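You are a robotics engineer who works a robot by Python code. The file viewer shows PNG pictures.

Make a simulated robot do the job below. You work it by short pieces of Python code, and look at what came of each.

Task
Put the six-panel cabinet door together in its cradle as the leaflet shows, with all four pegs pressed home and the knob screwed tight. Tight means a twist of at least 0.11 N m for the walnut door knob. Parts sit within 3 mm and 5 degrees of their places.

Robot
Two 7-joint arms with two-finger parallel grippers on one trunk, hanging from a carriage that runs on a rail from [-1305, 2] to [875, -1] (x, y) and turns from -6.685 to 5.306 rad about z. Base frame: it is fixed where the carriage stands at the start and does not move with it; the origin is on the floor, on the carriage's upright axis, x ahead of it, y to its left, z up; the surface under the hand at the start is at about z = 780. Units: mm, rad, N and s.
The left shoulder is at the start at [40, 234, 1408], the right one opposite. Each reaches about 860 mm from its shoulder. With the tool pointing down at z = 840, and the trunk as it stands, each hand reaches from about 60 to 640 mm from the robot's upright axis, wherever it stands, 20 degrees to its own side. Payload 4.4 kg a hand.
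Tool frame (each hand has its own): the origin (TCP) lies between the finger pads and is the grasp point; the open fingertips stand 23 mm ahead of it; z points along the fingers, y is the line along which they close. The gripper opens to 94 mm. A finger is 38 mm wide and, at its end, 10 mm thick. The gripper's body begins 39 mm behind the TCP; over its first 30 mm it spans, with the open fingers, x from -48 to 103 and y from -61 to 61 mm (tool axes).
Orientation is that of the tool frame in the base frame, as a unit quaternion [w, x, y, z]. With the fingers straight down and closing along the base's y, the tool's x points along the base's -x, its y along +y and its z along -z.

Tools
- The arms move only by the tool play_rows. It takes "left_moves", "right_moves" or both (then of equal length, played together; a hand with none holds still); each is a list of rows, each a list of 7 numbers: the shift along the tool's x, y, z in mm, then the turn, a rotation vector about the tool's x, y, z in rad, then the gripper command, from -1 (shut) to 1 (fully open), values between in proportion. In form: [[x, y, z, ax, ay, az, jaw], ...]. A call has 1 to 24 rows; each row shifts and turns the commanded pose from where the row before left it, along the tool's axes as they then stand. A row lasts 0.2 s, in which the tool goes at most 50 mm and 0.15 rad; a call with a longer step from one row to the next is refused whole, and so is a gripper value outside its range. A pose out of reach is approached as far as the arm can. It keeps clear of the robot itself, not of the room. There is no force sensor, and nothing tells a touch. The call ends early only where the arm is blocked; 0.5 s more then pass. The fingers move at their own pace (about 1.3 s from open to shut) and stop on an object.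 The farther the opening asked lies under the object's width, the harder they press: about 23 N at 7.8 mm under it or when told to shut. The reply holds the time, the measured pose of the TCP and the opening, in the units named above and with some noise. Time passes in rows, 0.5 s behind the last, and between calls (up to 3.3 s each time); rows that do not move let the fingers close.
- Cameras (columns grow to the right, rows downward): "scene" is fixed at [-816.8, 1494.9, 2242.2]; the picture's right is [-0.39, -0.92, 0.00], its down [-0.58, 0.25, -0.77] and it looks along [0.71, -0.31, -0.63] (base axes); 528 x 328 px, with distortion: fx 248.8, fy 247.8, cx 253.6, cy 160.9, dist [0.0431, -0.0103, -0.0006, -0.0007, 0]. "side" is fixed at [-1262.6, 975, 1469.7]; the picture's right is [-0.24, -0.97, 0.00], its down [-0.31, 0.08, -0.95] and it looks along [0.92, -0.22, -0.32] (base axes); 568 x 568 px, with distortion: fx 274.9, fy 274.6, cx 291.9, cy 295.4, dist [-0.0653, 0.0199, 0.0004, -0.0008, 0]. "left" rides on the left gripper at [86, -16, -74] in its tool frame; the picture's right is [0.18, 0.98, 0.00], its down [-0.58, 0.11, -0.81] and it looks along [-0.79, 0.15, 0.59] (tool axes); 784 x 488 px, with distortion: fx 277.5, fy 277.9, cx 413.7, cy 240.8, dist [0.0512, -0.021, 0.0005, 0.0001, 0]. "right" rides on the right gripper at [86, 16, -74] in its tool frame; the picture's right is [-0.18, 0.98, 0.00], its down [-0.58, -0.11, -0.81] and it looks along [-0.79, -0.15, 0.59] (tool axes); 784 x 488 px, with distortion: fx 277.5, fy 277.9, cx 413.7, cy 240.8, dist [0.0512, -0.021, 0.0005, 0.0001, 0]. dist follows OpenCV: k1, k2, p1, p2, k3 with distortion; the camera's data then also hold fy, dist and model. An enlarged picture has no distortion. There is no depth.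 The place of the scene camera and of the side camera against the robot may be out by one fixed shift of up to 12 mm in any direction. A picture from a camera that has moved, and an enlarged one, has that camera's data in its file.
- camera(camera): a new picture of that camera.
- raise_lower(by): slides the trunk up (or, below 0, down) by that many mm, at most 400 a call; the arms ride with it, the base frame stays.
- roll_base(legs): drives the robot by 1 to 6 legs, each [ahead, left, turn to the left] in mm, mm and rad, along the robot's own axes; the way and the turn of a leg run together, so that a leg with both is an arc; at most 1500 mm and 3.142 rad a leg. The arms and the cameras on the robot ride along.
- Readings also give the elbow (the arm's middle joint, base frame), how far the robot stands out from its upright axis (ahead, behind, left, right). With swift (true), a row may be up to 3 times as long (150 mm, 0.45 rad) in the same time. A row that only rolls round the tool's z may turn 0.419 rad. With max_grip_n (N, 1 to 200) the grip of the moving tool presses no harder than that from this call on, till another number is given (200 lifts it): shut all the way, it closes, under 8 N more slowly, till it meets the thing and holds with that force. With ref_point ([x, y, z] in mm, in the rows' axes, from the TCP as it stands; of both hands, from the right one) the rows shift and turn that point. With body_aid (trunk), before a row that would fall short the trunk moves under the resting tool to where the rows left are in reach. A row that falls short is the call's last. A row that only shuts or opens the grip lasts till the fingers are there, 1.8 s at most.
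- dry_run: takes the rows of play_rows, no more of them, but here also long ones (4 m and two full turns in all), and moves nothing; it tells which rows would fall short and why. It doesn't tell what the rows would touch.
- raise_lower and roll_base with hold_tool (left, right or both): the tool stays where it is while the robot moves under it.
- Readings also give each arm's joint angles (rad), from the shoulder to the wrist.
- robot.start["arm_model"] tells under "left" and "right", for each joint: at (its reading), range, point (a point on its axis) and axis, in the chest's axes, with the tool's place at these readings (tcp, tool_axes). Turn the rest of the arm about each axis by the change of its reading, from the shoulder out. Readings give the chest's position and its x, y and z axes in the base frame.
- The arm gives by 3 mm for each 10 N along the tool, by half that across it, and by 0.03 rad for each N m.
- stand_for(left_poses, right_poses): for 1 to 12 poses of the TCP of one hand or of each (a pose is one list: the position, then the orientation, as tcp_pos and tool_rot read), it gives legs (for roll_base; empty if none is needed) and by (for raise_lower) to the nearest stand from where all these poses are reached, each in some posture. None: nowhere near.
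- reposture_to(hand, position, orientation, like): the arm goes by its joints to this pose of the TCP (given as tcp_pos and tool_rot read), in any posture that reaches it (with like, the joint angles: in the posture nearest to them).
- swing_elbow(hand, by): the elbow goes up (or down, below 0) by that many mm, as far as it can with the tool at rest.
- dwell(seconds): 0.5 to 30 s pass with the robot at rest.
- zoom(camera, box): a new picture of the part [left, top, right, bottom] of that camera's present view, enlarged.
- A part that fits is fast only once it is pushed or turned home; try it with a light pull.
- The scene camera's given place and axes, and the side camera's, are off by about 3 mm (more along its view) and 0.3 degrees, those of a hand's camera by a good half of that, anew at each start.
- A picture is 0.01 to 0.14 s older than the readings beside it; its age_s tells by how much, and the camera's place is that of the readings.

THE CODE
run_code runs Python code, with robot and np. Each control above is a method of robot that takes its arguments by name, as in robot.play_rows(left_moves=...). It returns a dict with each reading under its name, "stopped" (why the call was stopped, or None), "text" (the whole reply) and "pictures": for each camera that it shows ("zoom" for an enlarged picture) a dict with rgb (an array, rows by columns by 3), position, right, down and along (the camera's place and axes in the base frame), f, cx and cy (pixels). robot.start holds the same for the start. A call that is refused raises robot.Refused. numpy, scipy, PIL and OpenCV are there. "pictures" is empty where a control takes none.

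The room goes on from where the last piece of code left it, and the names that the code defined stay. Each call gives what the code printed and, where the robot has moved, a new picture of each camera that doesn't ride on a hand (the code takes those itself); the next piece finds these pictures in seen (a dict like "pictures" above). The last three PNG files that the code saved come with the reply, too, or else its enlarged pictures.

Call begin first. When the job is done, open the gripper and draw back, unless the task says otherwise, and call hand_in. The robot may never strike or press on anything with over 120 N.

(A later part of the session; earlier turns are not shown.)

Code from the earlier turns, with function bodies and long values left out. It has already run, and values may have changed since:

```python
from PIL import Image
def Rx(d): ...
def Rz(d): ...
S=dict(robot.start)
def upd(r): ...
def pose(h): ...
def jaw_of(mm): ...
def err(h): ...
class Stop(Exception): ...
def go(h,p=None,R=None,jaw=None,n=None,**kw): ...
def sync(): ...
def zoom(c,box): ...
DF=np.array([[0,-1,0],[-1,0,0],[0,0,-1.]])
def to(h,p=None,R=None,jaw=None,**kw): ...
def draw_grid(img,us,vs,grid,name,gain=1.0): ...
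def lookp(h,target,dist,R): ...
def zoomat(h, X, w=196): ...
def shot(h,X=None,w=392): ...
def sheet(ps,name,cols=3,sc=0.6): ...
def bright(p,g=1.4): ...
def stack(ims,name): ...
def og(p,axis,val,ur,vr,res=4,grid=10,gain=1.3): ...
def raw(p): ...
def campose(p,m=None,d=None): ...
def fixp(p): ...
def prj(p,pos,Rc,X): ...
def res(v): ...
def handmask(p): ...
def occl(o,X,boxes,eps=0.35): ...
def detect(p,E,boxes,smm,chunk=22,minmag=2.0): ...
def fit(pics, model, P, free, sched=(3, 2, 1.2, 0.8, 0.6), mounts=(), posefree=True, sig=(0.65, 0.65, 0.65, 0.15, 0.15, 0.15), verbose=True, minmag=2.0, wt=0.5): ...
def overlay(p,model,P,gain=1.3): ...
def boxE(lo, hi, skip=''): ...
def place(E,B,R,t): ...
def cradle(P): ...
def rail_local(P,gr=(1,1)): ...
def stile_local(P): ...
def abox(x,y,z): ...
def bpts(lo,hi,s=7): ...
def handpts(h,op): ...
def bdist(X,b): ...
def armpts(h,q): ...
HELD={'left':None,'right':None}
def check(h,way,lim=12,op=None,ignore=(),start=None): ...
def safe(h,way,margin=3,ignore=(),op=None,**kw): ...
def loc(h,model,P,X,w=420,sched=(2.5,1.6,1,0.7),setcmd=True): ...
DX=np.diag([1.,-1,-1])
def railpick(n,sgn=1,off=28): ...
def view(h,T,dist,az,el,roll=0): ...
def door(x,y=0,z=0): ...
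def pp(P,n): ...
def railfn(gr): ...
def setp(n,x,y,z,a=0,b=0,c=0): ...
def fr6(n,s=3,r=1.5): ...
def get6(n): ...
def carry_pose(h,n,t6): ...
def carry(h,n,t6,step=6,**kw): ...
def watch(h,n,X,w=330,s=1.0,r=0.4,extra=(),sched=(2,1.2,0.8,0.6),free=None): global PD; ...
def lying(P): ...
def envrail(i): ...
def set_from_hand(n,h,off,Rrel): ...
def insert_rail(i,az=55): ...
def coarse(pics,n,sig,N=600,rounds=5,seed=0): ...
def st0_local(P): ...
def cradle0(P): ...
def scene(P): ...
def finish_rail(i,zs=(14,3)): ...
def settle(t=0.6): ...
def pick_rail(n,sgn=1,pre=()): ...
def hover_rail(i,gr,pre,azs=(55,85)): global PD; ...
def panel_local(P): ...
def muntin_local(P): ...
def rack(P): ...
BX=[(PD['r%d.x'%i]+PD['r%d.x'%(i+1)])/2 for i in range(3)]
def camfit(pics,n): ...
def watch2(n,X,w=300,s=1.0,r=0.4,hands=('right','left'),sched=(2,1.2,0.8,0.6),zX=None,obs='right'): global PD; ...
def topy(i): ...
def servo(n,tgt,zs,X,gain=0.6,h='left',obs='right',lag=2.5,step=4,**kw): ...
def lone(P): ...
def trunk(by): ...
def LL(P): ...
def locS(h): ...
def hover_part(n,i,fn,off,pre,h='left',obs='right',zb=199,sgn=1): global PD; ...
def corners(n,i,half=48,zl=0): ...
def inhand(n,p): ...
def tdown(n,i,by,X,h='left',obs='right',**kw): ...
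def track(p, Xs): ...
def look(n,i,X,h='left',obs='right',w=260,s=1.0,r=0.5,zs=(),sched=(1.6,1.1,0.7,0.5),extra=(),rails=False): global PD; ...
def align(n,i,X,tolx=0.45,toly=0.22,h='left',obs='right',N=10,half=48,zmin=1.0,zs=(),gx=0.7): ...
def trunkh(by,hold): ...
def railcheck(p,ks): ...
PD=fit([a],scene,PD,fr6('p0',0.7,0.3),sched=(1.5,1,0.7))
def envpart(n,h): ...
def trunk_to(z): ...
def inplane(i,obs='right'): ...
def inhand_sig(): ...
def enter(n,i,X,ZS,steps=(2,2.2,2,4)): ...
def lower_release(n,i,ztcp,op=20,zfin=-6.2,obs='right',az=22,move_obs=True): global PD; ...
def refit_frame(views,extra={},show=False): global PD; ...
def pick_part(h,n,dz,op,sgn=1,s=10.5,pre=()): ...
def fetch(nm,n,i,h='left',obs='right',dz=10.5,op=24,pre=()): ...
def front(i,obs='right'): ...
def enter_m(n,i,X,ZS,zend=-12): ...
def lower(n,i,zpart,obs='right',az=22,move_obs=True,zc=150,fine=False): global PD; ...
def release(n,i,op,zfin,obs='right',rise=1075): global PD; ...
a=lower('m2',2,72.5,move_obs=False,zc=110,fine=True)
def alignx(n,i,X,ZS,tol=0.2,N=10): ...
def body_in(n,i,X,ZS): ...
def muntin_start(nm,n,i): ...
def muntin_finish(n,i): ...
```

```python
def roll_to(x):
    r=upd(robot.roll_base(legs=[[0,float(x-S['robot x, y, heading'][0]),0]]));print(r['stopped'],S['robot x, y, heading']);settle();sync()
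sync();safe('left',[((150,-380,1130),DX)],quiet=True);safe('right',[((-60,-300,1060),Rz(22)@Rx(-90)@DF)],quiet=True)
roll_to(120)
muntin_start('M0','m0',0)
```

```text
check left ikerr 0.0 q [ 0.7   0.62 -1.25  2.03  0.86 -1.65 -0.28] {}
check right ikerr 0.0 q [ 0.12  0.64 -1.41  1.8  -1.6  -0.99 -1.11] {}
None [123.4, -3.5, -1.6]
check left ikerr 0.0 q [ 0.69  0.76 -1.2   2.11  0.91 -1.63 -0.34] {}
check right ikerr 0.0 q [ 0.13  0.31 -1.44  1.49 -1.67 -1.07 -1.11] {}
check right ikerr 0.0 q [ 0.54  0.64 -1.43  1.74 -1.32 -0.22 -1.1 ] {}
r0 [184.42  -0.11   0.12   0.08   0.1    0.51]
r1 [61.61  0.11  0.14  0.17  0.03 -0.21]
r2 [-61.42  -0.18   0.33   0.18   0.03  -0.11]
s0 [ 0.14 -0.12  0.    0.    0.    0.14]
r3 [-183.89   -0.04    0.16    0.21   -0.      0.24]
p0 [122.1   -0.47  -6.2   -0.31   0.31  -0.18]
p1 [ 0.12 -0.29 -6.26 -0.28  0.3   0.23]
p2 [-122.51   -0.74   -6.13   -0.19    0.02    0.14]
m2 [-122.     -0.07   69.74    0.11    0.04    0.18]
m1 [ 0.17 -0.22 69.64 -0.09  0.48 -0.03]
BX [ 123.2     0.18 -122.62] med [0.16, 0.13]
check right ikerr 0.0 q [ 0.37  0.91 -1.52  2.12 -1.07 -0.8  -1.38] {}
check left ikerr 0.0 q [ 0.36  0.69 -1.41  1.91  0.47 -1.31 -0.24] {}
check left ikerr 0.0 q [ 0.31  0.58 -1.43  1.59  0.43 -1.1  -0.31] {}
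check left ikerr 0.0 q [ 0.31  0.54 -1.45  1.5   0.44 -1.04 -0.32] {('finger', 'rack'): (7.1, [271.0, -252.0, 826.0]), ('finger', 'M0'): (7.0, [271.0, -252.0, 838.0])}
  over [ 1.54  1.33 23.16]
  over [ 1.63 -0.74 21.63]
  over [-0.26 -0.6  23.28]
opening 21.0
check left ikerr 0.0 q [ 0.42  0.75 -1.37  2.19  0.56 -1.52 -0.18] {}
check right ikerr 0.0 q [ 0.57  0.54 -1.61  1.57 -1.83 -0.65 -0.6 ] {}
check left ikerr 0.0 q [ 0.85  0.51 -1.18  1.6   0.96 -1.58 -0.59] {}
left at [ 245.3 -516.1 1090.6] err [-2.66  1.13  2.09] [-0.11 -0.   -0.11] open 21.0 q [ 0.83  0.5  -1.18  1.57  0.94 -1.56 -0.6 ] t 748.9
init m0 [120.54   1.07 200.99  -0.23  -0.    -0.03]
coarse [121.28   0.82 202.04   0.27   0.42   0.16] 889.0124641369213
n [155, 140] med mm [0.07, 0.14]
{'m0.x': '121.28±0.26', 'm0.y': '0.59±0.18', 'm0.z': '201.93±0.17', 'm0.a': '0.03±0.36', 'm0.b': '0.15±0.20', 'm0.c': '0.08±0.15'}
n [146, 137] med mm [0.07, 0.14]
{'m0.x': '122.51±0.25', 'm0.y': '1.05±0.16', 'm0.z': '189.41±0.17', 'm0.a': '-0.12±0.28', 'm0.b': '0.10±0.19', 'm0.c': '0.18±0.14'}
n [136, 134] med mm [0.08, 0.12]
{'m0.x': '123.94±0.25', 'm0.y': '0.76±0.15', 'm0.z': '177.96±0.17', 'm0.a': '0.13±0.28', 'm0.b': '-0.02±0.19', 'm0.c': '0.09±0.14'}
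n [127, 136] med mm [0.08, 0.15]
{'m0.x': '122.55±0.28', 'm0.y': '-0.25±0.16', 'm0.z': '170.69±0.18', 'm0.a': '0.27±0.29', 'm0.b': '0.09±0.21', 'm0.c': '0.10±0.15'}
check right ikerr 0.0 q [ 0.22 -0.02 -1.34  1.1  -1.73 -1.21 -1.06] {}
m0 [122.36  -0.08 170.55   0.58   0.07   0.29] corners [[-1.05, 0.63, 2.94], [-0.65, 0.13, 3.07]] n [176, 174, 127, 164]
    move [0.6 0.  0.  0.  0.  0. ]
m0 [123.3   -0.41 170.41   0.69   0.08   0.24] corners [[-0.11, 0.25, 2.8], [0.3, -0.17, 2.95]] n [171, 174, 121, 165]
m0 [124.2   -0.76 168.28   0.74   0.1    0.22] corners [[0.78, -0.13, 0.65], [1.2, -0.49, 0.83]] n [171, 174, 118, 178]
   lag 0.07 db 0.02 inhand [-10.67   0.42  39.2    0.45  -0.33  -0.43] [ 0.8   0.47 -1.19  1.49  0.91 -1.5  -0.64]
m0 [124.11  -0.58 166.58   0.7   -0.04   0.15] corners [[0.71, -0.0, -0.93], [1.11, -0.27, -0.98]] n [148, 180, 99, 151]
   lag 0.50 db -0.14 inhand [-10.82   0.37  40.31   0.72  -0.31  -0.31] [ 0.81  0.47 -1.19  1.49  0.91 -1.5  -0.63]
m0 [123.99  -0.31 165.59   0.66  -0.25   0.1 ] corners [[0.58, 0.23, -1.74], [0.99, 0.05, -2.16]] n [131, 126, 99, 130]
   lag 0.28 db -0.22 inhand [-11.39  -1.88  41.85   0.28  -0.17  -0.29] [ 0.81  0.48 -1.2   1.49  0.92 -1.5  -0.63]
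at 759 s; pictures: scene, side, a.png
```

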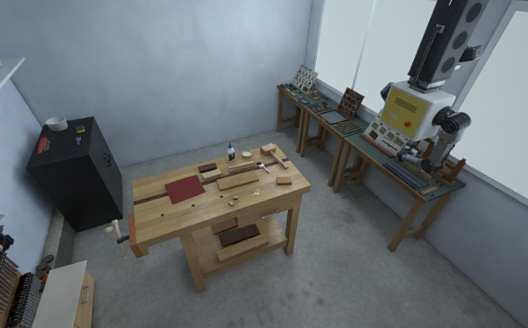

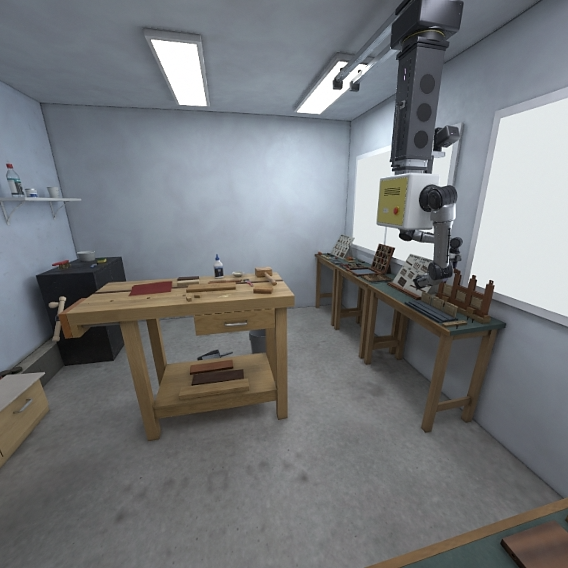

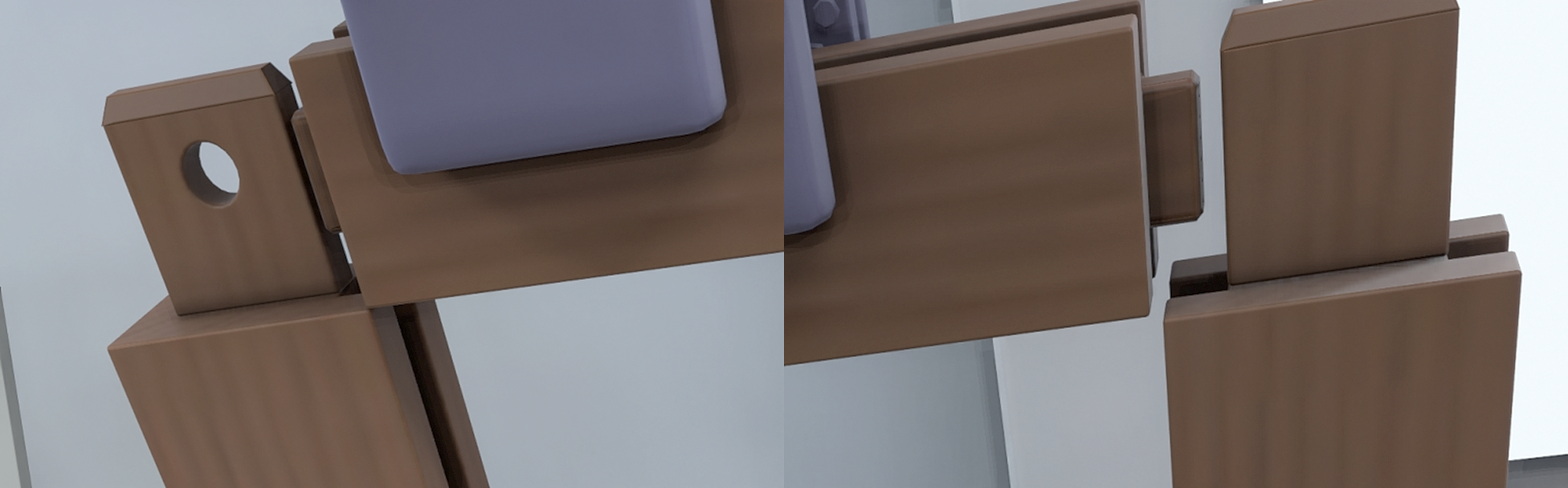

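```python
trunk(5);settle()
X,ZS=door(BX[0],0,175),[door(BX[0]+42,0,170),door(BX[0]-42,0,170)]
setp('m0',124.2,-0.5,170.6,0.5,0.1,0.15)
ps=look('m0',0,X,zs=ZS,sched=(2.5,1.6,1,0.6));PD['m0.c']=0.1
def body_in(n,i,X,ZS):
    c0=PD[n+'.c'];n0=None
    while corners(n,i)[:,2].max()>-1.2:
        c=corners(n,i)
        if c[:,2].min()>0.2 and abs(c[:,0].mean())>0.33:
            if c[:,2].min()<1.0: trunk(2);PD[n+'.z']+=2;settle()
            alignx(n,i,X,ZS);c=corners(n,i)
        by=2.0;e0=get6(n);ps=tdown(n,i,by,X,zs=ZS,r=0.3);PD[n+'.c']=c0;e=get6(n);cnt=len(ps[0]['obs']);n0=n0 or cnt
        if e[2]-e0[2]+by>0.8 or abs(e[4]-e0[4])>0.6 or cnt<0.88*n0: sheet([bright(ps[2]),bright(ps[3])],'a.png',2,1);raise Stop('caught?')
    return ps
ps=alignx('m0',0,X,ZS);ps=body_in('m0',0,X,ZS)
sheet([bright(ps[2]),bright(ps[3]),overlay(ps[0],scene,PD),overlay(ps[1],scene,PD)],'a.png',2,1)
```

```text
m0 [123.51  -1.07 169.56   0.73   0.02   0.37] corners [[0.1, -0.3, 2.0], [0.51, -0.93, 2.04]] n [169, 180, 121, 169]
m0 [123.52  -1.04 169.55   0.79   0.02   0.32] corners [[0.1, -0.31, 1.99], [0.52, -0.87, 2.03]] n [169, 178, 121, 169]
    move [-0.22  0.    0.    0.    0.    0.  ]
m0 [124.46  -1.37 169.46   0.82   0.03   0.27] corners [[1.04, -0.69, 1.9], [1.46, -1.14, 1.96]] n [169, 178, 121, 171]
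    move [-0.88  0.    0.    0.    0.    0.  ]
m0 [123.6   -1.01 169.29   0.81   0.01   0.37] corners [[0.18, -0.24, 1.75], [0.6, -0.87, 1.77]] n [170, 178, 120, 173]
    move [-0.27  0.    0.    0.    0.    0.  ]
m0 [123.18  -1.89 170.2    0.84   0.03   0.34] corners [[-0.25, -1.14, 2.63], [0.18, -1.72, 2.69]] n [175, 178, 127, 162]
m0 [123.11  -1.77 168.03   0.81   0.03   0.29] corners [[-0.31, -1.07, 0.46], [0.11, -1.57, 0.53]] n [173, 173, 125, 179]
   lag -0.17 db 0.01 inhand [-10.52   0.39  39.01   0.5   -0.29  -0.47] [ 0.81  0.47 -1.2   1.49  0.92 -1.49 -0.63]
m0 [123.14  -1.71 165.97   0.79   0.02   0.23] corners [[-0.28, -1.06, -1.6], [0.14, -1.46, -1.54]] n [171, 173, 123, 181]
   lag -0.06 db -0.01 inhand [-10.67   0.38  39.3    0.51  -0.28  -0.41] [ 0.81  0.47 -1.2   1.49  0.92 -1.5  -0.63]
at 766 s; pictures: scene, side, a.png
```

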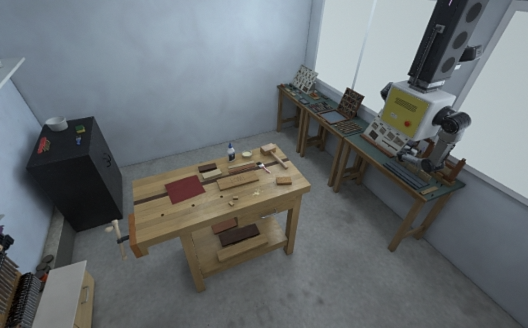

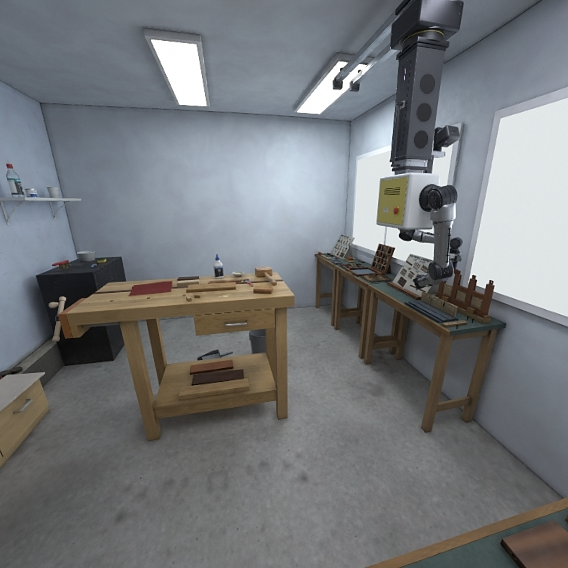

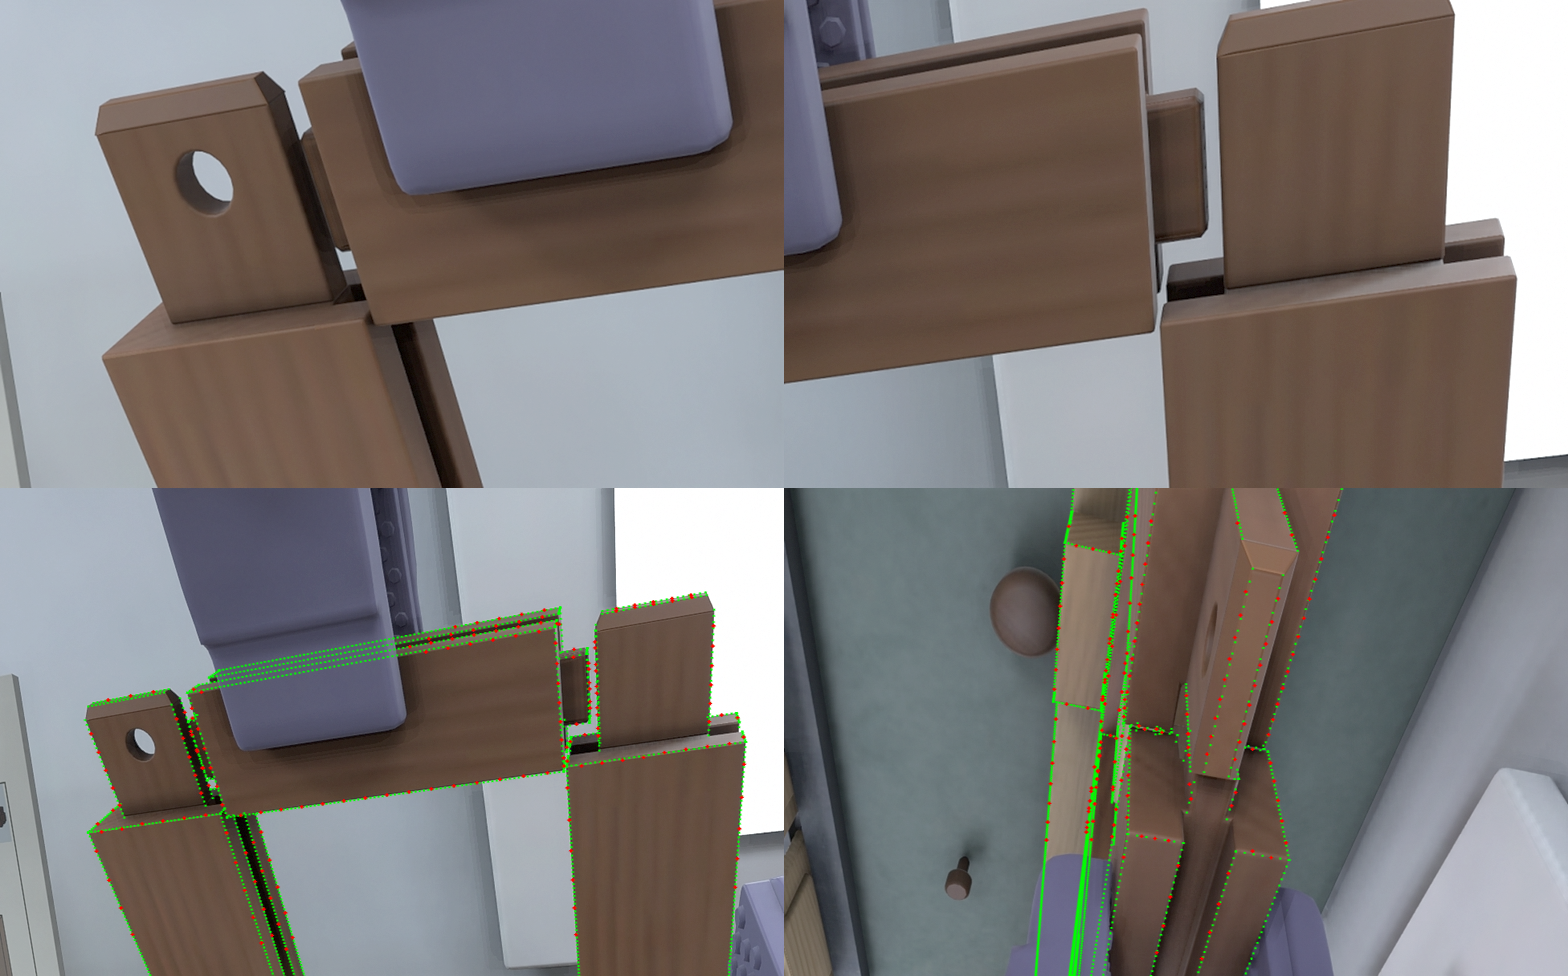

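```python
ps=tdown('m0',0,2,X,zs=ZS,r=0.3)
muntin_finish('m0',0)
```

```text
m0 [123.1   -1.6  163.75   0.83   0.04   0.25] corners [[-0.31, -0.94, -3.82], [0.11, -1.38, -3.75]] n [168, 175, 126, 182]
   lag -0.21 db 0.01 inhand [-10.65   0.41  39.53   0.55  -0.3   -0.45] [ 0.81  0.47 -1.2   1.48  0.92 -1.49 -0.63]
check right ikerr 0.0 q [ 0.8   0.64 -1.35  1.55 -0.74  0.48 -1.58] {}
m0 [123.23  -1.43 163.27   1.26   0.16   0.05] corners [[-0.18, -0.93, -4.41], [0.23, -1.04, -4.12]] n [83, 172, 117]
m0 [123.27  -1.41 163.23   1.32   0.16   0.04] corners [[-0.14, -0.92, -4.44], [0.27, -1.02, -4.17]] n [83, 171, 117]
    move [0.   0.68 0.   0.   0.   0.  ]
m0 [123.26  -1.42 163.27   1.34   0.14   0.03] corners [[-0.15, -0.94, -4.4], [0.27, -1.01, -4.14]] n [83, 172, 117]
    move [0.   0.68 0.   0.   0.   0.  ]
m0 [122.76   0.1  163.74   1.14   0.14  -0.04] corners [[-0.63, 0.53, -3.93], [-0.24, 0.57, -3.68]] n [81, 182, 111]
    move [ 0.   -0.38  0.    0.    0.    0.  ]
m0 [123.62   0.5  164.12   0.93   0.23  -0.01] corners [[0.22, 0.95, -3.62], [0.61, 0.94, -3.22]] n [80, 178, 111]
    move [ 0.   -0.66  0.    0.    0.    0.  ]
m0 [123.41  -1.31 163.39   1.28   0.13   0.06] corners [[0.0, -0.8, -4.27], [0.42, -0.93, -4.03]] n [81, 172, 115]
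    move [0.   0.61 0.   0.   0.   0.  ]
m0 [123.86  -0.34 163.14   1.31   0.15   0.02] corners [[0.46, 0.12, -4.53], [0.86, 0.07, -4.27]] n [87, 180, 120]
m0 [123.76  -0.25 161.03   1.41   0.09  -0.01] corners [[0.36, 0.18, -6.58], [0.76, 0.18, -6.43]] n [86, 183, 119]
   lag 0.10 db -0.06 inhand [-10.48   0.08  39.69   1.12  -0.33  -0.17] [ 0.81  0.48 -1.2   1.49  0.92 -1.49 -0.63]
m0 [123.91  -0.36 159.41   1.52   0.13   0.  ] corners [[0.52, 0.09, -8.25], [0.92, 0.06, -8.02]] n [85, 177, 117]
   lag 0.57 db 0.04 inhand [-10.37  -0.01  39.51   1.23  -0.32  -0.2 ] [ 0.81  0.48 -1.2   1.49  0.92 -1.5  -0.63]
m0 [123.92  -0.21 157.24   1.67   0.1   -0.02] corners [[0.53, 0.22, -10.39], [0.92, 0.22, -10.21]] n [80, 181, 112]
   lag 0.03 db -0.03 inhand [-10.47  -0.06  39.73   1.4   -0.27  -0.2 ] [ 0.81  0.47 -1.2   1.49  0.92 -1.49 -0.63]
m0 [123.73  -0.22 153.64   1.85   0.09  -0.03] corners [[0.35, 0.18, -13.98], [0.74, 0.21, -13.82]] n [83, 182, 112]
   lag -0.10 db -0.01 inhand [-10.52  -0.19  39.76   1.59  -0.28  -0.14] [ 0.81  0.48 -1.2   1.49  0.92 -1.5  -0.63]
check right ikerr 0.0 q [ 0.27  0.26 -1.56  1.36 -1.7  -1.16 -0.98] {}
[ 248.6 -516.7 1042.7] [123.51  -0.25 154.03   1.75   0.17   0.03] [ 0.05 -0.01] 280 
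[ 248.  -518.3 1031.3] [123.63  -0.4  141.92   1.68   0.21  -0.05] [ 0.07 -0.03] 272 lag -0.11
[ 248.3 -517.5 1008.7] [123.63  -0.55 119.71   1.63   0.17  -0.08] [ 0.09 -0.01] 259 lag -0.21
[ 248.7 -517.8  986.9] [123.76  -0.73  97.94   1.59   0.15  -0.08] [ 0.1  -0.01] 245 lag 0.23
[ 248.9 -518.6  968. ] [123.81  -0.85  78.61   1.57   0.19  -0.04] [0.15 0.02] 223 lag 0.11
[ 248.9 -518.6  968. ] [123.88  -0.98  78.69   1.54   0.18  -0.02] [ 0.09 -0.01] 247 
[ 248.  -518.8  965.2] [123.87  -1.03  76.28   1.51   0.16  -0.01] [ 0.1 -0. ] 247 lag -0.21
[ 248.5 -516.7  963.4] [123.94  -1.14  74.13   1.48   0.16   0.01] [ 0.06 -0.03] 248 lag 0.05
[ 249.1 -517.1  962.6] [123.97  -1.2   72.91   1.45   0.14   0.03] [ 0.01 -0.04] 246 lag -0.00
coarse [124.09   0.    69.14   0.29   0.63   0.27] 453.28173142070045
n [330] med mm [0.12]
{'m0.x': '123.87±0.37', 'm0.y': '-0.19±0.52', 'm0.z': '69.42±0.25', 'm0.a': '0.17±0.27', 'm0.b': '0.28±0.19', 'm0.c': '0.27±0.26'}
at 800 s; pictures: scene, side, b.png, a.png
```

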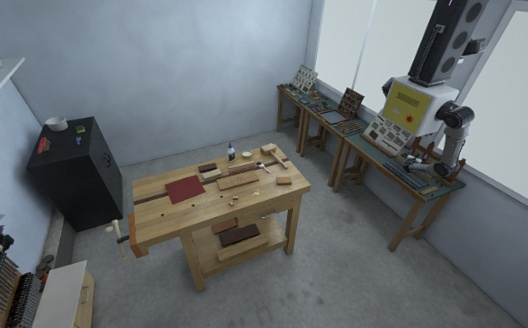

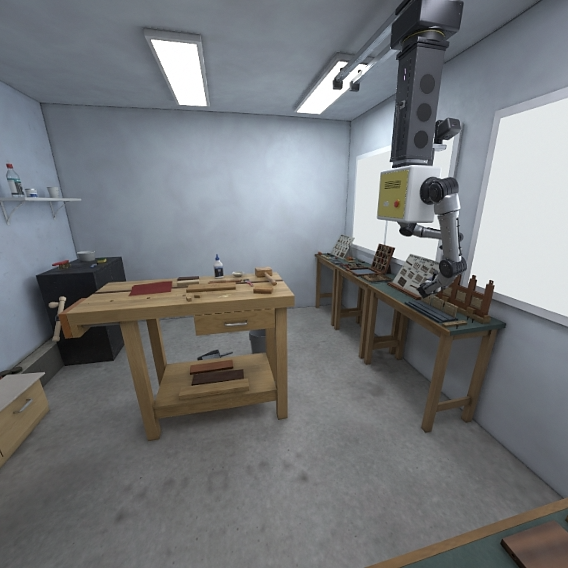

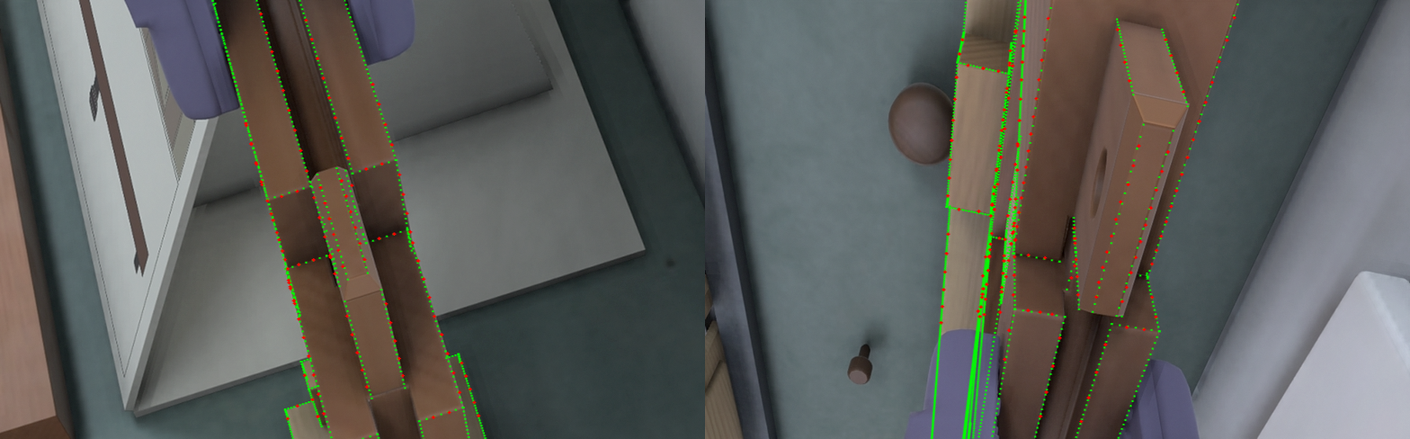

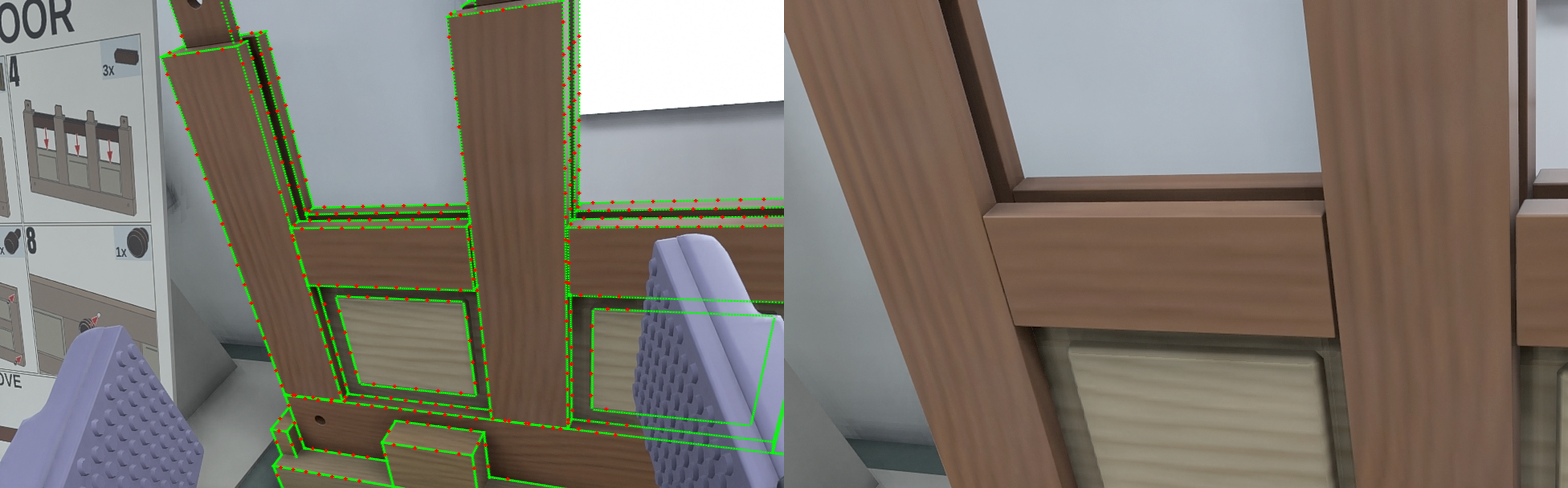

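```python
def panel_start(nm,n,i):
    trunk_to(1497)
    safe('left',[((door(BX[i])[0]+50,-380,1130),DX)],quiet=True)
    refit_frame([('right',door(BX[i],0,100),340,20,22,460),('right',door(BX[i],0,130),300,55,38,460)])
    safe('right',[((door(BX[i])[0]-260,-330,1090),Rz(30)@Rx(-75)@DF)],quiet=True)
    ps=fetch(nm,n,i)
    ps=servo(n,(BX[i],topy(i),0),(196,183,171),door(BX[i],0,185),gain=0.7)
    X,ZS=inplane(i)
    ps2=align(n,i,X,tolx=1.1,zs=ZS,N=16)
    sheet([overlay(x,scene,PD) for x in ps2]+[ps[0]],'a.png',2,1)
    return X,ZS
def enter(n,i,X,ZS,zend=-7):
    ims=[];PD[n+'.b']=0;n0=None
    while corners(n,i)[:,2].mean()>zend:
        c=corners(n,i)
        if c[:,2].mean()>0.3 and np.abs(c[:,1]).max()>0.45:
            if c[:,2].mean()<1.5: trunk(2);PD[n+'.z']+=2;settle()
            align(n,i,X,tolx=1.1,zs=ZS,N=14)
        by=2.1 if c[:,2].mean()>-3 else 4
        e0=get6(n);ps=tdown(n,i,by,X,zs=ZS,r=0.3);e=get6(n);cnt=len(ps[0]['obs'])+len(ps[2]['obs']);n0=n0 or cnt
        ims+=[overlay(ps[2],scene,PD,1.2),bright(zoom('left',[350,0,481,82]),1.3)]
        if e[2]-e0[2]+by>1.0 or abs(e[4]-e0[4])>0.9 or cnt<0.85*n0: sheet(ims[-6:],'b.png',2,0.9);raise Stop('caught?')
    sheet(ims[-4:],'b.png',2,0.9);return ps
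X,ZS=panel_start('B0','q0',0)
ps=enter('q0',0,X,ZS)
```

```text
check left ikerr 0.0 q [ 0.7   0.76 -1.18  2.12  0.93 -1.66 -0.33] {}
check right ikerr 0.0 q [ 0.18  0.32 -1.51  1.49 -1.62 -1.12 -1.12] {}
check right ikerr 0.0 q [ 0.62  0.65 -1.53  1.74 -1.34 -0.28 -1.03] {}
r0 [184.48  -0.09   0.09   0.06   0.09   0.46]
r1 [61.51  0.21  0.18  0.14  0.05 -0.21]
r2 [-61.59  -0.05   0.34   0.15   0.11  -0.07]
s0 [ 0.18 -0.23  0.    0.    0.    0.14]
r3 [-183.89   -0.04    0.16    0.21   -0.      0.24]
p0 [122.1   -0.47  -6.2   -0.31   0.31  -0.18]
p1 [ 0.12 -0.29 -6.26 -0.28  0.3   0.23]
p2 [-122.51   -0.74   -6.13   -0.19    0.02    0.14]
m2 [-122.     -0.07   69.74    0.11    0.04    0.18]
m1 [ 0.17 -0.22 69.64 -0.09  0.48 -0.03]
m0 [123.87  -0.19  69.42   0.17   0.28   0.27]
BX [ 123.21    0.19 -122.59] med [0.15, 0.14]
check right ikerr 0.0 q [ 0.43  0.91 -1.59  2.13 -1.07 -0.84 -1.36] {}
check left ikerr 0.0 q [ 0.54  0.66 -1.29  1.84  0.7  -1.4  -0.4 ] {}
check left ikerr 0.0 q [ 0.47  0.56 -1.33  1.56  0.64 -1.21 -0.48] {}
check left ikerr 0.0 q [ 0.46  0.53 -1.33  1.48  0.63 -1.16 -0.5 ] {('finger', 'B0'): (9.0, [271.0, -362.0, 891.0])}
  over [-2.73  3.14 20.98]
  over [-0.22  1.21 20.5 ]
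  over [-1.82  0.37 20.88]
  over [-1.74  0.47 20.84]
opening 4.9
check left ikerr 0.0 q [ 0.56  0.68 -1.28  1.91  0.72 -1.45 -0.38] {}
check right ikerr 0.0 q [ 0.61  0.54 -1.66  1.58 -1.77 -0.68 -0.63] {}
check left ikerr 0.0 q [ 0.9   0.53 -1.13  1.68  1.01 -1.69 -0.55] {}
left at [ 249.1 -516.  1141.9] err [1.13 1.23 0.19] [-0.    0.34 -0.11] open 4.9 q [ 0.88  0.52 -1.13  1.66  0.99 -1.66 -0.57] t 827.5
init q0 [123.88   0.94 199.56  -0.     0.34  -0.03]
coarse [126.47  -0.14 199.27   0.46  -0.59   1.01] 628.0156712554406
n [171, 150] med mm [0.09, 0.28]
{'q0.x': '125.75±0.28', 'q0.y': '0.31±0.18', 'q0.z': '199.50±0.18', 'q0.a': '0.22±0.18', 'q0.b': '-0.36±0.21', 'q0.c': '0.06±0.14'}
n [173, 151] med mm [0.1, 0.25]
{'q0.x': '124.12±0.27', 'q0.y': '-0.23±0.17', 'q0.z': '196.26±0.19', 'q0.a': '0.17±0.16', 'q0.b': '-0.16±0.20', 'q0.c': '-0.05±0.12'}
n [173, 143] med mm [0.1, 0.25]
{'q0.x': '123.75±0.31', 'q0.y': '1.22±0.18', 'q0.z': '182.59±0.21', 'q0.a': '0.19±0.16', 'q0.b': '0.00±0.21', 'q0.c': '0.04±0.12'}
n [171, 147] med mm [0.11, 0.22]
{'q0.x': '122.92±0.30', 'q0.y': '0.13±0.17', 'q0.z': '170.25±0.20', 'q0.a': '-0.06±0.14', 'q0.b': '0.17±0.19', 'q0.c': '-0.03±0.12'}
check right ikerr 0.0 q [ 0.62  0.58 -1.07  1.53 -1.07  0.63 -1.39] {}
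q0 [123.25   0.6  170.2   -0.27  -0.22  -0.1 ] corners [[-0.2, 0.88, 2.88], [0.28, 0.93, 2.45]] n [131, 220, 166]
    move [ 0.   -0.63  0.    0.    0.    0.  ]
q0 [123.35  -0.73 170.22  -0.18  -0.27  -0.34] corners [[-0.11, -0.65, 2.95], [0.38, -0.19, 2.43]] n [136, 232, 163]
    move [0.   0.29 0.   0.   0.   0.16]
q0 [123.44  -0.68 170.17  -0.18  -0.32  -0.34] corners [[-0.02, -0.6, 2.93], [0.47, -0.15, 2.34]] n [135, 233, 162]
    move [0.   0.26 0.   0.   0.   0.16]
q0 [123.03  -0.27 169.87  -0.23  -0.34  -0.23] corners [[-0.43, -0.09, 2.65], [0.06, 0.17, 2.03]] n [134, 227, 164]
q0 [122.79  -0.2  167.27  -0.27  -0.07  -0.19] corners [[-0.66, 0.01, -0.18], [-0.18, 0.2, -0.35]] n [136, 220, 169]
   lag -0.50 db -0.07 inhand [-8.13 -0.1  93.04  0.24  0.63  0.07] [ 0.84  0.51 -1.15  1.61  0.95 -1.59 -0.59]
q0 [122.76  -0.18 165.18  -0.3   -0.14  -0.17] corners [[-0.68, 0.04, -2.21], [-0.21, 0.2, -2.51]] n [130, 219, 166]
   lag 0.01 db -0.08 inhand [-8.32 -0.02 94.34  0.27  0.71  0.05] [ 0.85  0.51 -1.16  1.62  0.96 -1.59 -0.58]
q0 [122.95  -0.1  163.14  -0.25  -0.19  -0.14] corners [[-0.49, 0.14, -4.21], [-0.02, 0.25, -4.59]] n [130, 215, 164]
   lag 0.06 db -0.05 inhand [-8.01 -0.1  93.56  0.29  0.81  0.01] [ 0.85  0.51 -1.16  1.62  0.96 -1.59 -0.58]
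q0 [122.95  -0.22 159.62  -0.24  -0.4   -0.21] corners [[-0.49, -0.04, -7.55], [-0.01, 0.18, -8.27]] n [124, 218, 166]
   lag 0.49 db -0.21 inhand [-8.13 -0.11 92.71  0.29  1.04  0.08] [ 0.85  0.51 -1.16  1.62  0.96 -1.59 -0.58]
at 842 s; pictures: scene, side, a.png, b.png
```

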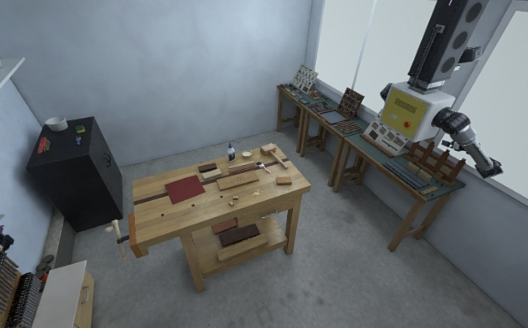

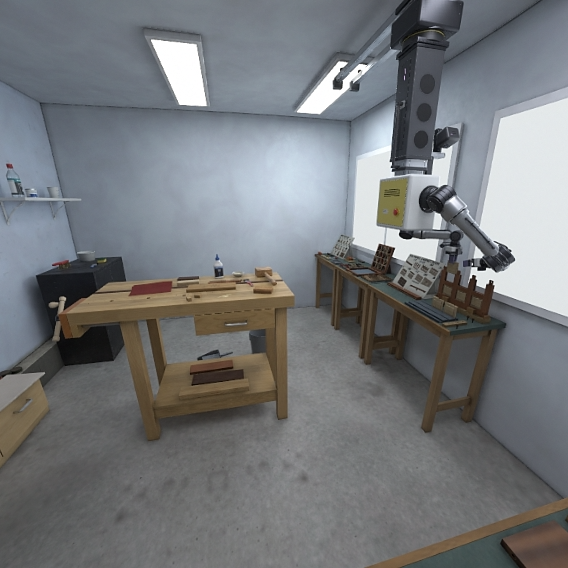

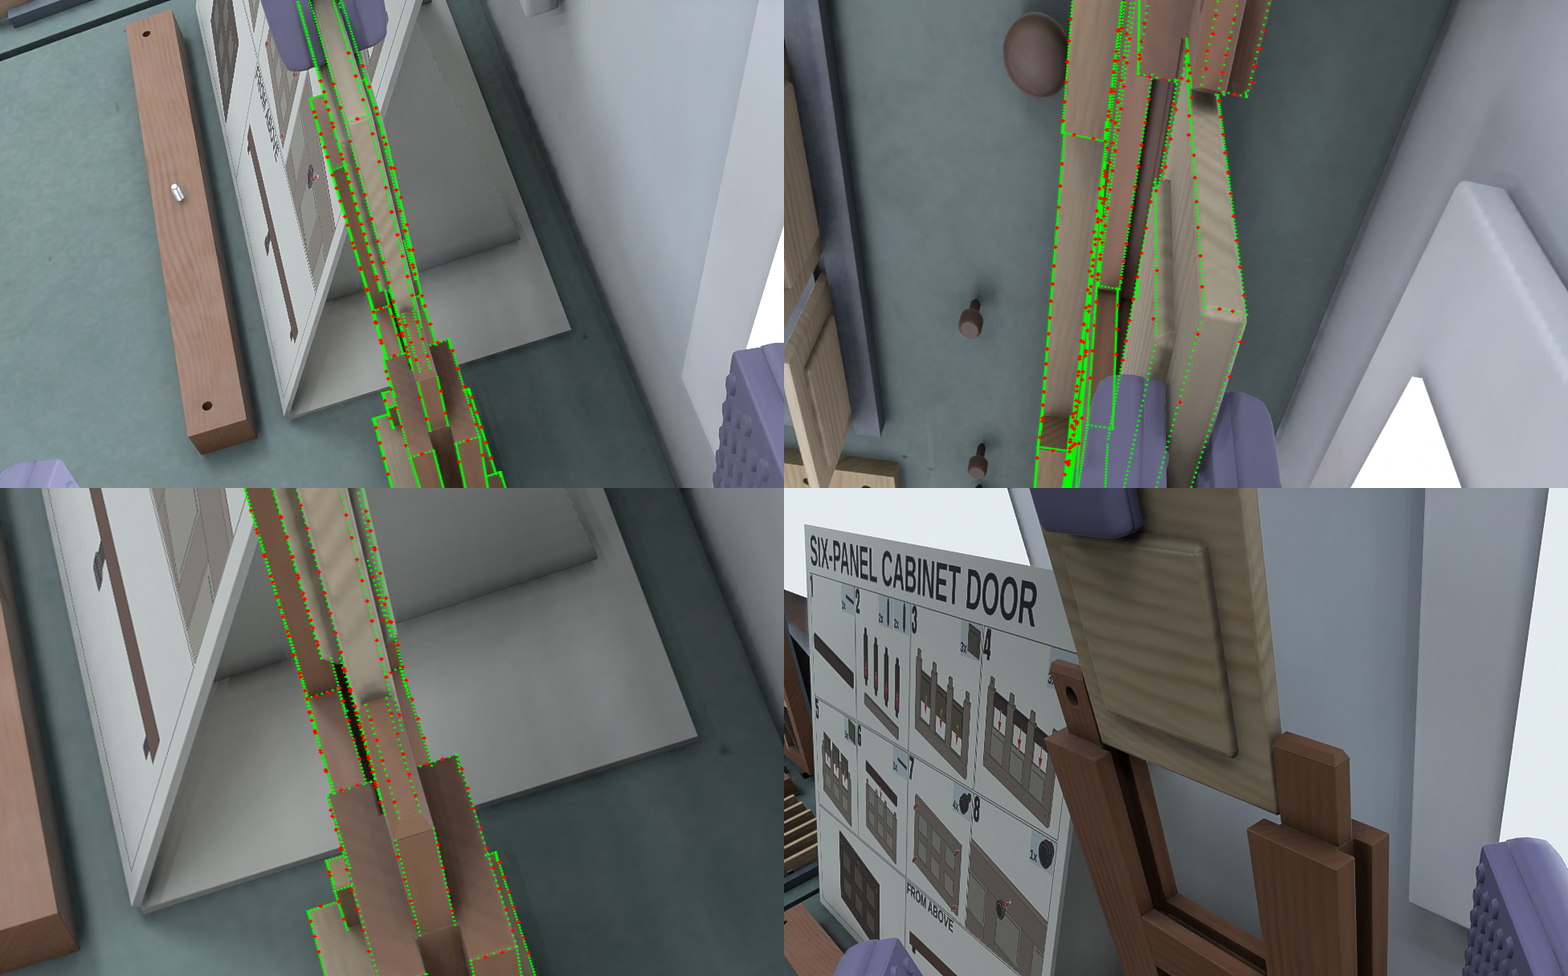

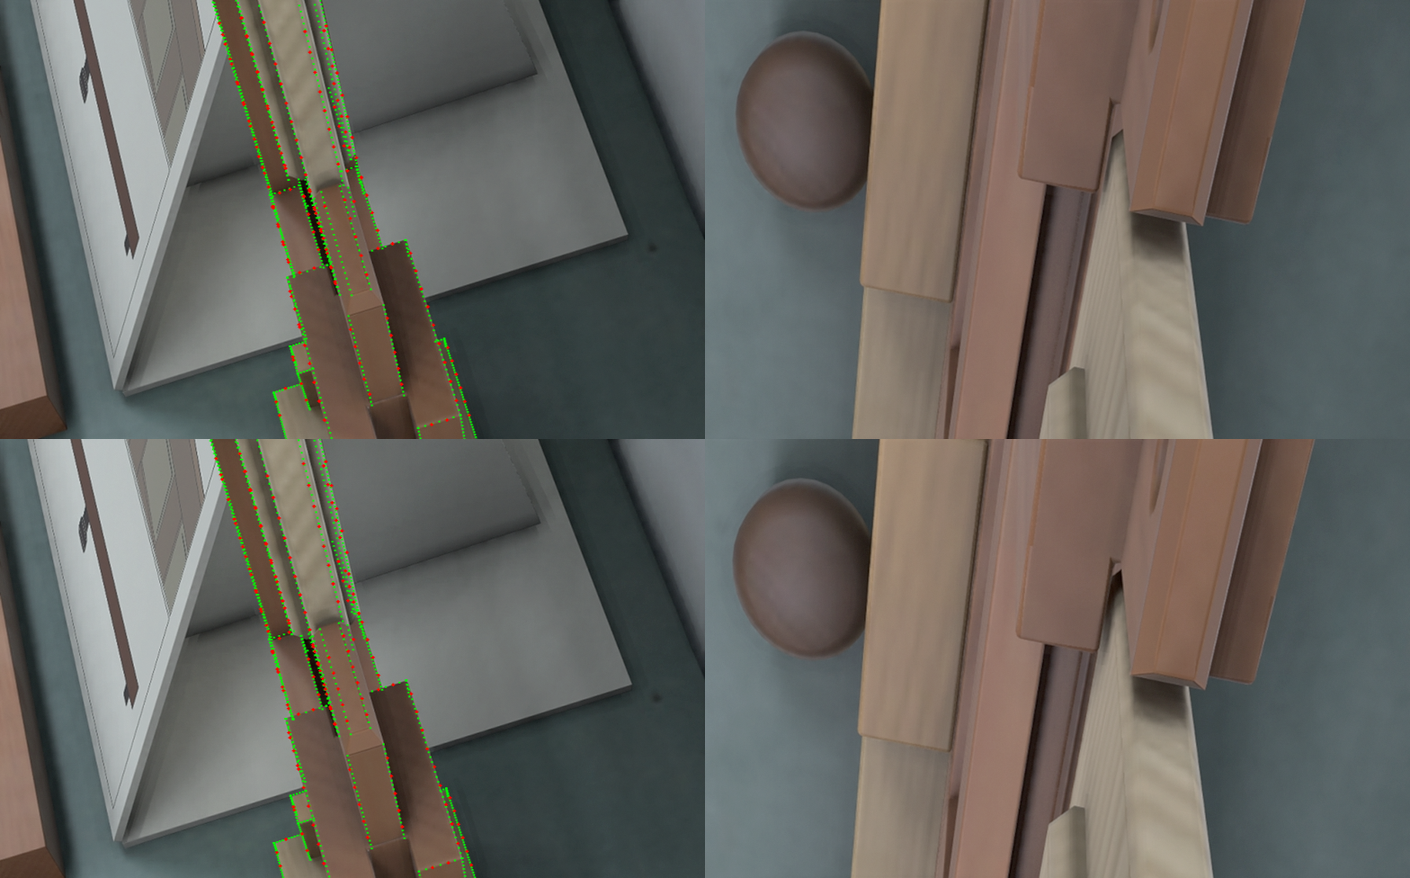

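```python
def panel_finish(n,i):
    lower(n,i,99.5,zc=150)
    lower(n,i,91.0,move_obs=False,zc=140,fine=True)
    release(n,i,22,90.5,rise=1095)
panel_finish('q0',0)
```

```text
check right ikerr 0.0 q [ 0.5   0.26 -1.9   1.45 -1.41 -1.4  -1.03] {}
[ 246.3 -516.8 1102. ] [122.37  -0.21 159.84  -0.21  -0.42  -0.2 ] [0.01 0.01] 240 
[ 246.  -516.5 1090.6] [122.42  -0.14 147.73  -0.15  -0.26  -0.18] [-0.01  0.01] 236 lag -0.11
[ 246.6 -517.2 1067.8] [122.54   0.02 126.1   -0.12  -0.21  -0.13] [-0.01  0.03] 227 lag 0.37
[ 246.8 -515.8 1046.4] [122.5   -0.07 104.18  -0.22  -0.2   -0.  ] [0.04 0.06] 219 lag 0.07
[ 245.6 -516.7 1042.7] [122.21  -0.01  99.67  -0.26  -0.17   0.18] [0.09 0.09] 206 lag 0.17
[ 245.6 -516.7 1042.7] [122.01   0.06  99.72  -0.31  -0.17   0.4 ] [0.09 0.1 ] 219 
[ 245.7 -515.9 1039.4] [121.88   0.15  97.8   -0.43  -0.3    0.57] [0.05 0.06] 212 lag 0.27
[ 245.5 -516.5 1037.5] [121.84   0.24  95.57  -0.51  -0.37   0.68] [0.06 0.06] 202 lag -0.03
[ 246.6 -516.8 1034.8] [121.98   0.15  93.2   -0.65  -0.52   0.72] [0.08 0.06] 204 lag -0.17
[ 246.3 -517.2 1033.1] [122.21  -0.07  91.59  -0.76  -0.66   0.78] [0.06 0.05] 206 lag 0.59
coarse [123.17  -0.22  91.06   0.36  -0.09  -0.08] 493.29405797702225
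n [234] med mm [0.09]
{'q0.x': '122.73±0.39', 'q0.y': '-0.84±0.52', 'q0.z': '90.81±0.21', 'q0.a': '0.32±0.28', 'q0.b': '-0.02±0.17', 'q0.c': '0.08±0.28'}
at 861 s; pictures: scene, side, a.png
```

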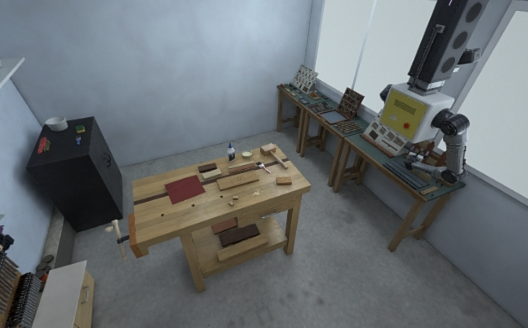

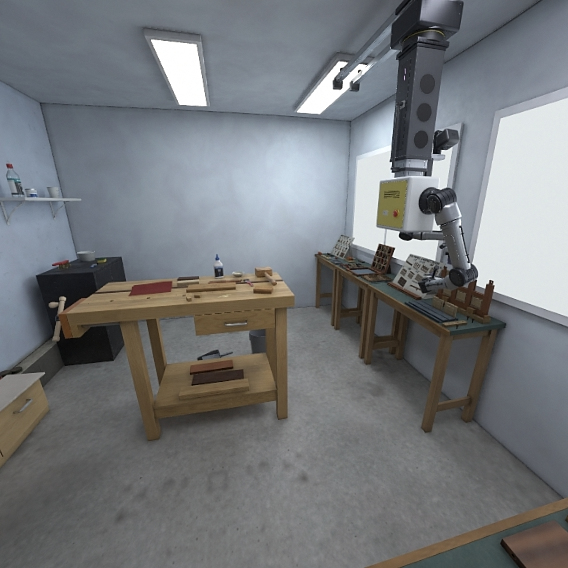

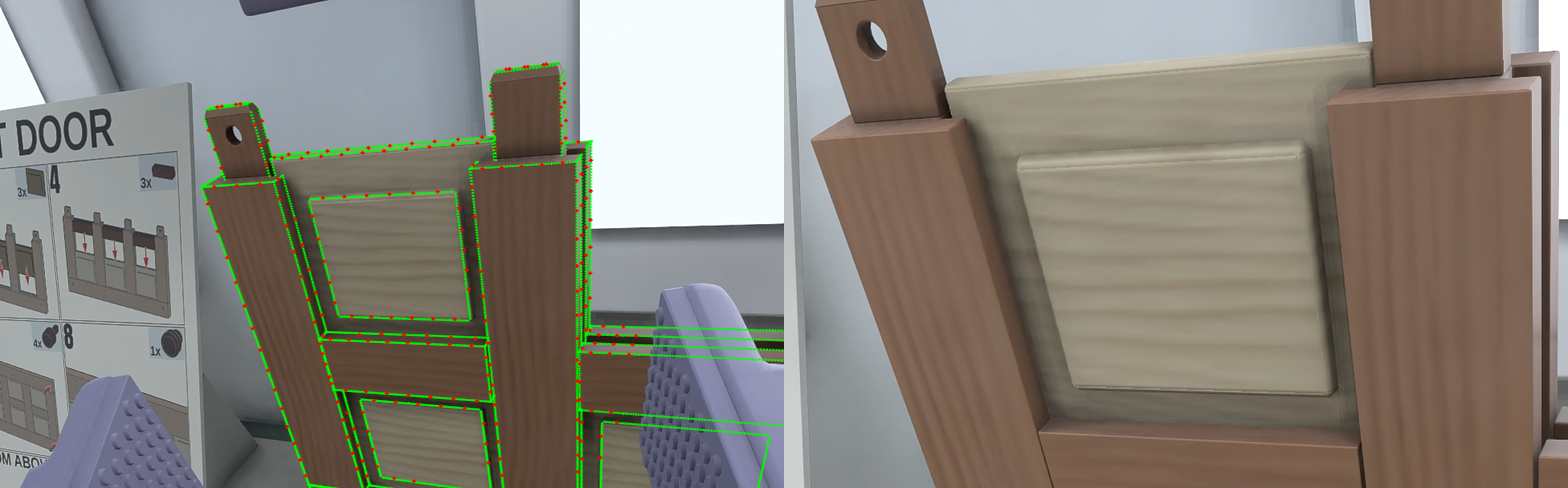

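```python
X,ZS=panel_start('B1','q1',1)
```

```text
check left ikerr 0.0 q [ 0.75  0.43 -1.25  1.99  0.86 -1.78 -0.19] {}
check right ikerr 0.0 q [ 0.29  0.6  -1.67  1.63 -1.57 -1.23 -0.97] {}
check right ikerr 0.0 q [ 0.87  0.88 -1.87  1.74 -1.83 -0.48 -0.38] {}
r0 [184.54  -0.15   0.09   0.09   0.07   0.52]
r1 [61.55  0.17  0.1   0.15  0.04 -0.1 ]
r2 [-61.45   0.05   0.35   0.12   0.06  -0.07]
s0 [ 0.17 -0.22  0.    0.    0.    0.13]
r3 [-183.99    0.01    0.16    0.19   -0.01    0.2 ]
p0 [122.1   -0.47  -6.2   -0.31   0.31  -0.18]
p1 [ 0.12 -0.29 -6.26 -0.28  0.3   0.23]
p2 [-122.51   -0.74   -6.13   -0.19    0.02    0.14]
m2 [-122.     -0.07   69.74    0.11    0.04    0.18]
m1 [ 0.17 -0.22 69.64 -0.09  0.48 -0.03]
m0 [123.87  -0.19  69.42   0.17   0.28   0.27]
q0 [122.73  -0.84  90.81   0.32  -0.02   0.08]
BX [ 123.21    0.19 -122.65] med [0.16, 0.15]
check right ikerr 0.0 q [ 0.59  1.19 -1.77  2.07 -1.37 -0.78 -0.9 ] {}
check left ikerr 0.0 q [ 0.59  0.39 -1.37  1.71  0.66 -1.48 -0.28] {}
check left ikerr 0.0 q [ 0.53  0.31 -1.4   1.42  0.6  -1.27 -0.36] {}
check left ikerr 0.0 q [ 0.51  0.28 -1.41  1.33  0.59 -1.21 -0.39] {('finger', 'B1'): (9.0, [159.0, -362.0, 891.0])}
  over [-2.28  1.41 21.24]
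  over [ 0.52 -0.2  20.07]
opening 5.1
check left ikerr 0.0 q [ 0.61  0.4  -1.36  1.77  0.68 -1.53 -0.26] {}
check right ikerr 0.0 q [ 0.73  0.77 -1.84  1.6  -1.92 -0.84 -0.36] {}
check left ikerr 0.0 q [ 0.94  0.23 -1.17  1.51  0.94 -1.72 -0.45] {}
left at [ 127.1 -518.9 1142.1] err [ 2.15 -1.86  0.39] [-0.11  0.23  0.11] open 5.1 q [ 0.92  0.24 -1.18  1.49  0.92 -1.69 -0.46] t 886.1
init q1 [  2.27  -1.88 199.34  -0.11   0.23   0.2 ]
coarse [  2.79  -2.12 198.66   0.16   0.29   0.44] 583.6946887935376
n [263, 175] med mm [0.12, 0.23]
{'q1.x': '2.44±0.27', 'q1.y': '-1.97±0.18', 'q1.z': '198.56±0.17', 'q1.a': '0.21±0.19', 'q1.b': '0.31±0.20', 'q1.c': '0.22±0.13'}
n [268, 172] med mm [0.12, 0.23]
{'q1.x': '-0.29±0.28', 'q1.y': '-0.57±0.18', 'q1.z': '195.33±0.18', 'q1.a': '0.17±0.18', 'q1.b': '0.09±0.19', 'q1.c': '0.15±0.12'}
n [273, 172] med mm [0.13, 0.24]
{'q1.x': '-0.66±0.28', 'q1.y': '-0.10±0.17', 'q1.z': '182.02±0.19', 'q1.a': '0.14±0.16', 'q1.b': '0.12±0.20', 'q1.c': '0.13±0.12'}
n [268, 174] med mm [0.13, 0.25]
{'q1.x': '-0.19±0.29', 'q1.y': '-0.25±0.18', 'q1.z': '171.58±0.20', 'q1.a': '0.06±0.16', 'q1.b': '-0.05±0.19', 'q1.c': '0.11±0.12'}
check right ikerr 0.0 q [ 1.43  0.7  -2.4   1.49 -2.45 -0.76  0.47] {}
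q1 [  0.93   0.39 171.11  -0.08  -0.53   0.06] corners [[0.56, 0.7, 4.03], [0.91, 0.68, 2.93]] n [147, 268, 204]
    move [ 0.   -0.48  0.    0.    0.    0.  ]
q1 [  1.62   0.38 171.14  -0.16  -0.9    0.14] corners [[1.25, 0.75, 4.38], [1.61, 0.6, 2.64]] n [145, 268, 202]
    move [-1.   -0.47  0.    0.    0.    0.  ]
q1 [  0.98   0.68 171.29  -0.11  -1.14   0.2 ] corners [[0.6, 1.11, 4.72], [0.97, 0.85, 2.6]] n [145, 263, 199]
    move [-0.55 -0.68  0.    0.    0.    0.  ]
q1 [  0.21   0.09 170.98  -0.2   -1.05   0.22] corners [[-0.17, 0.53, 4.34], [0.2, 0.24, 2.36]] n [146, 270, 201]
    move [ 0.   -0.27  0.    0.    0.    0.  ]
q1 [ -0.38  -0.86 171.26  -0.24  -0.84   0.13] corners [[-0.75, -0.5, 4.45], [-0.39, -0.64, 2.82]] n [146, 269, 201]
    move [0.  0.4 0.  0.  0.  0. ]
q1 [ -0.48  -0.88 171.83  -0.27  -1.13   0.15] corners [[-0.86, -0.5, 5.26], [-0.49, -0.67, 3.14]] n [146, 267, 200]
    move [0.   0.41 0.   0.   0.   0.  ]
q1 [ -0.35  -0.89 171.94  -0.27  -1.19   0.16] corners [[-0.73, -0.49, 5.43], [-0.35, -0.69, 3.21]] n [146, 264, 199]
    move [0.   0.41 0.   0.   0.   0.  ]
q1 [  0.44  -0.33 171.31  -0.11  -1.12   0.1 ] corners [[0.07, 0.02, 4.73], [0.44, -0.07, 2.63]] n [147, 264, 203]
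at 899 s; pictures: scene, side, a.png
```

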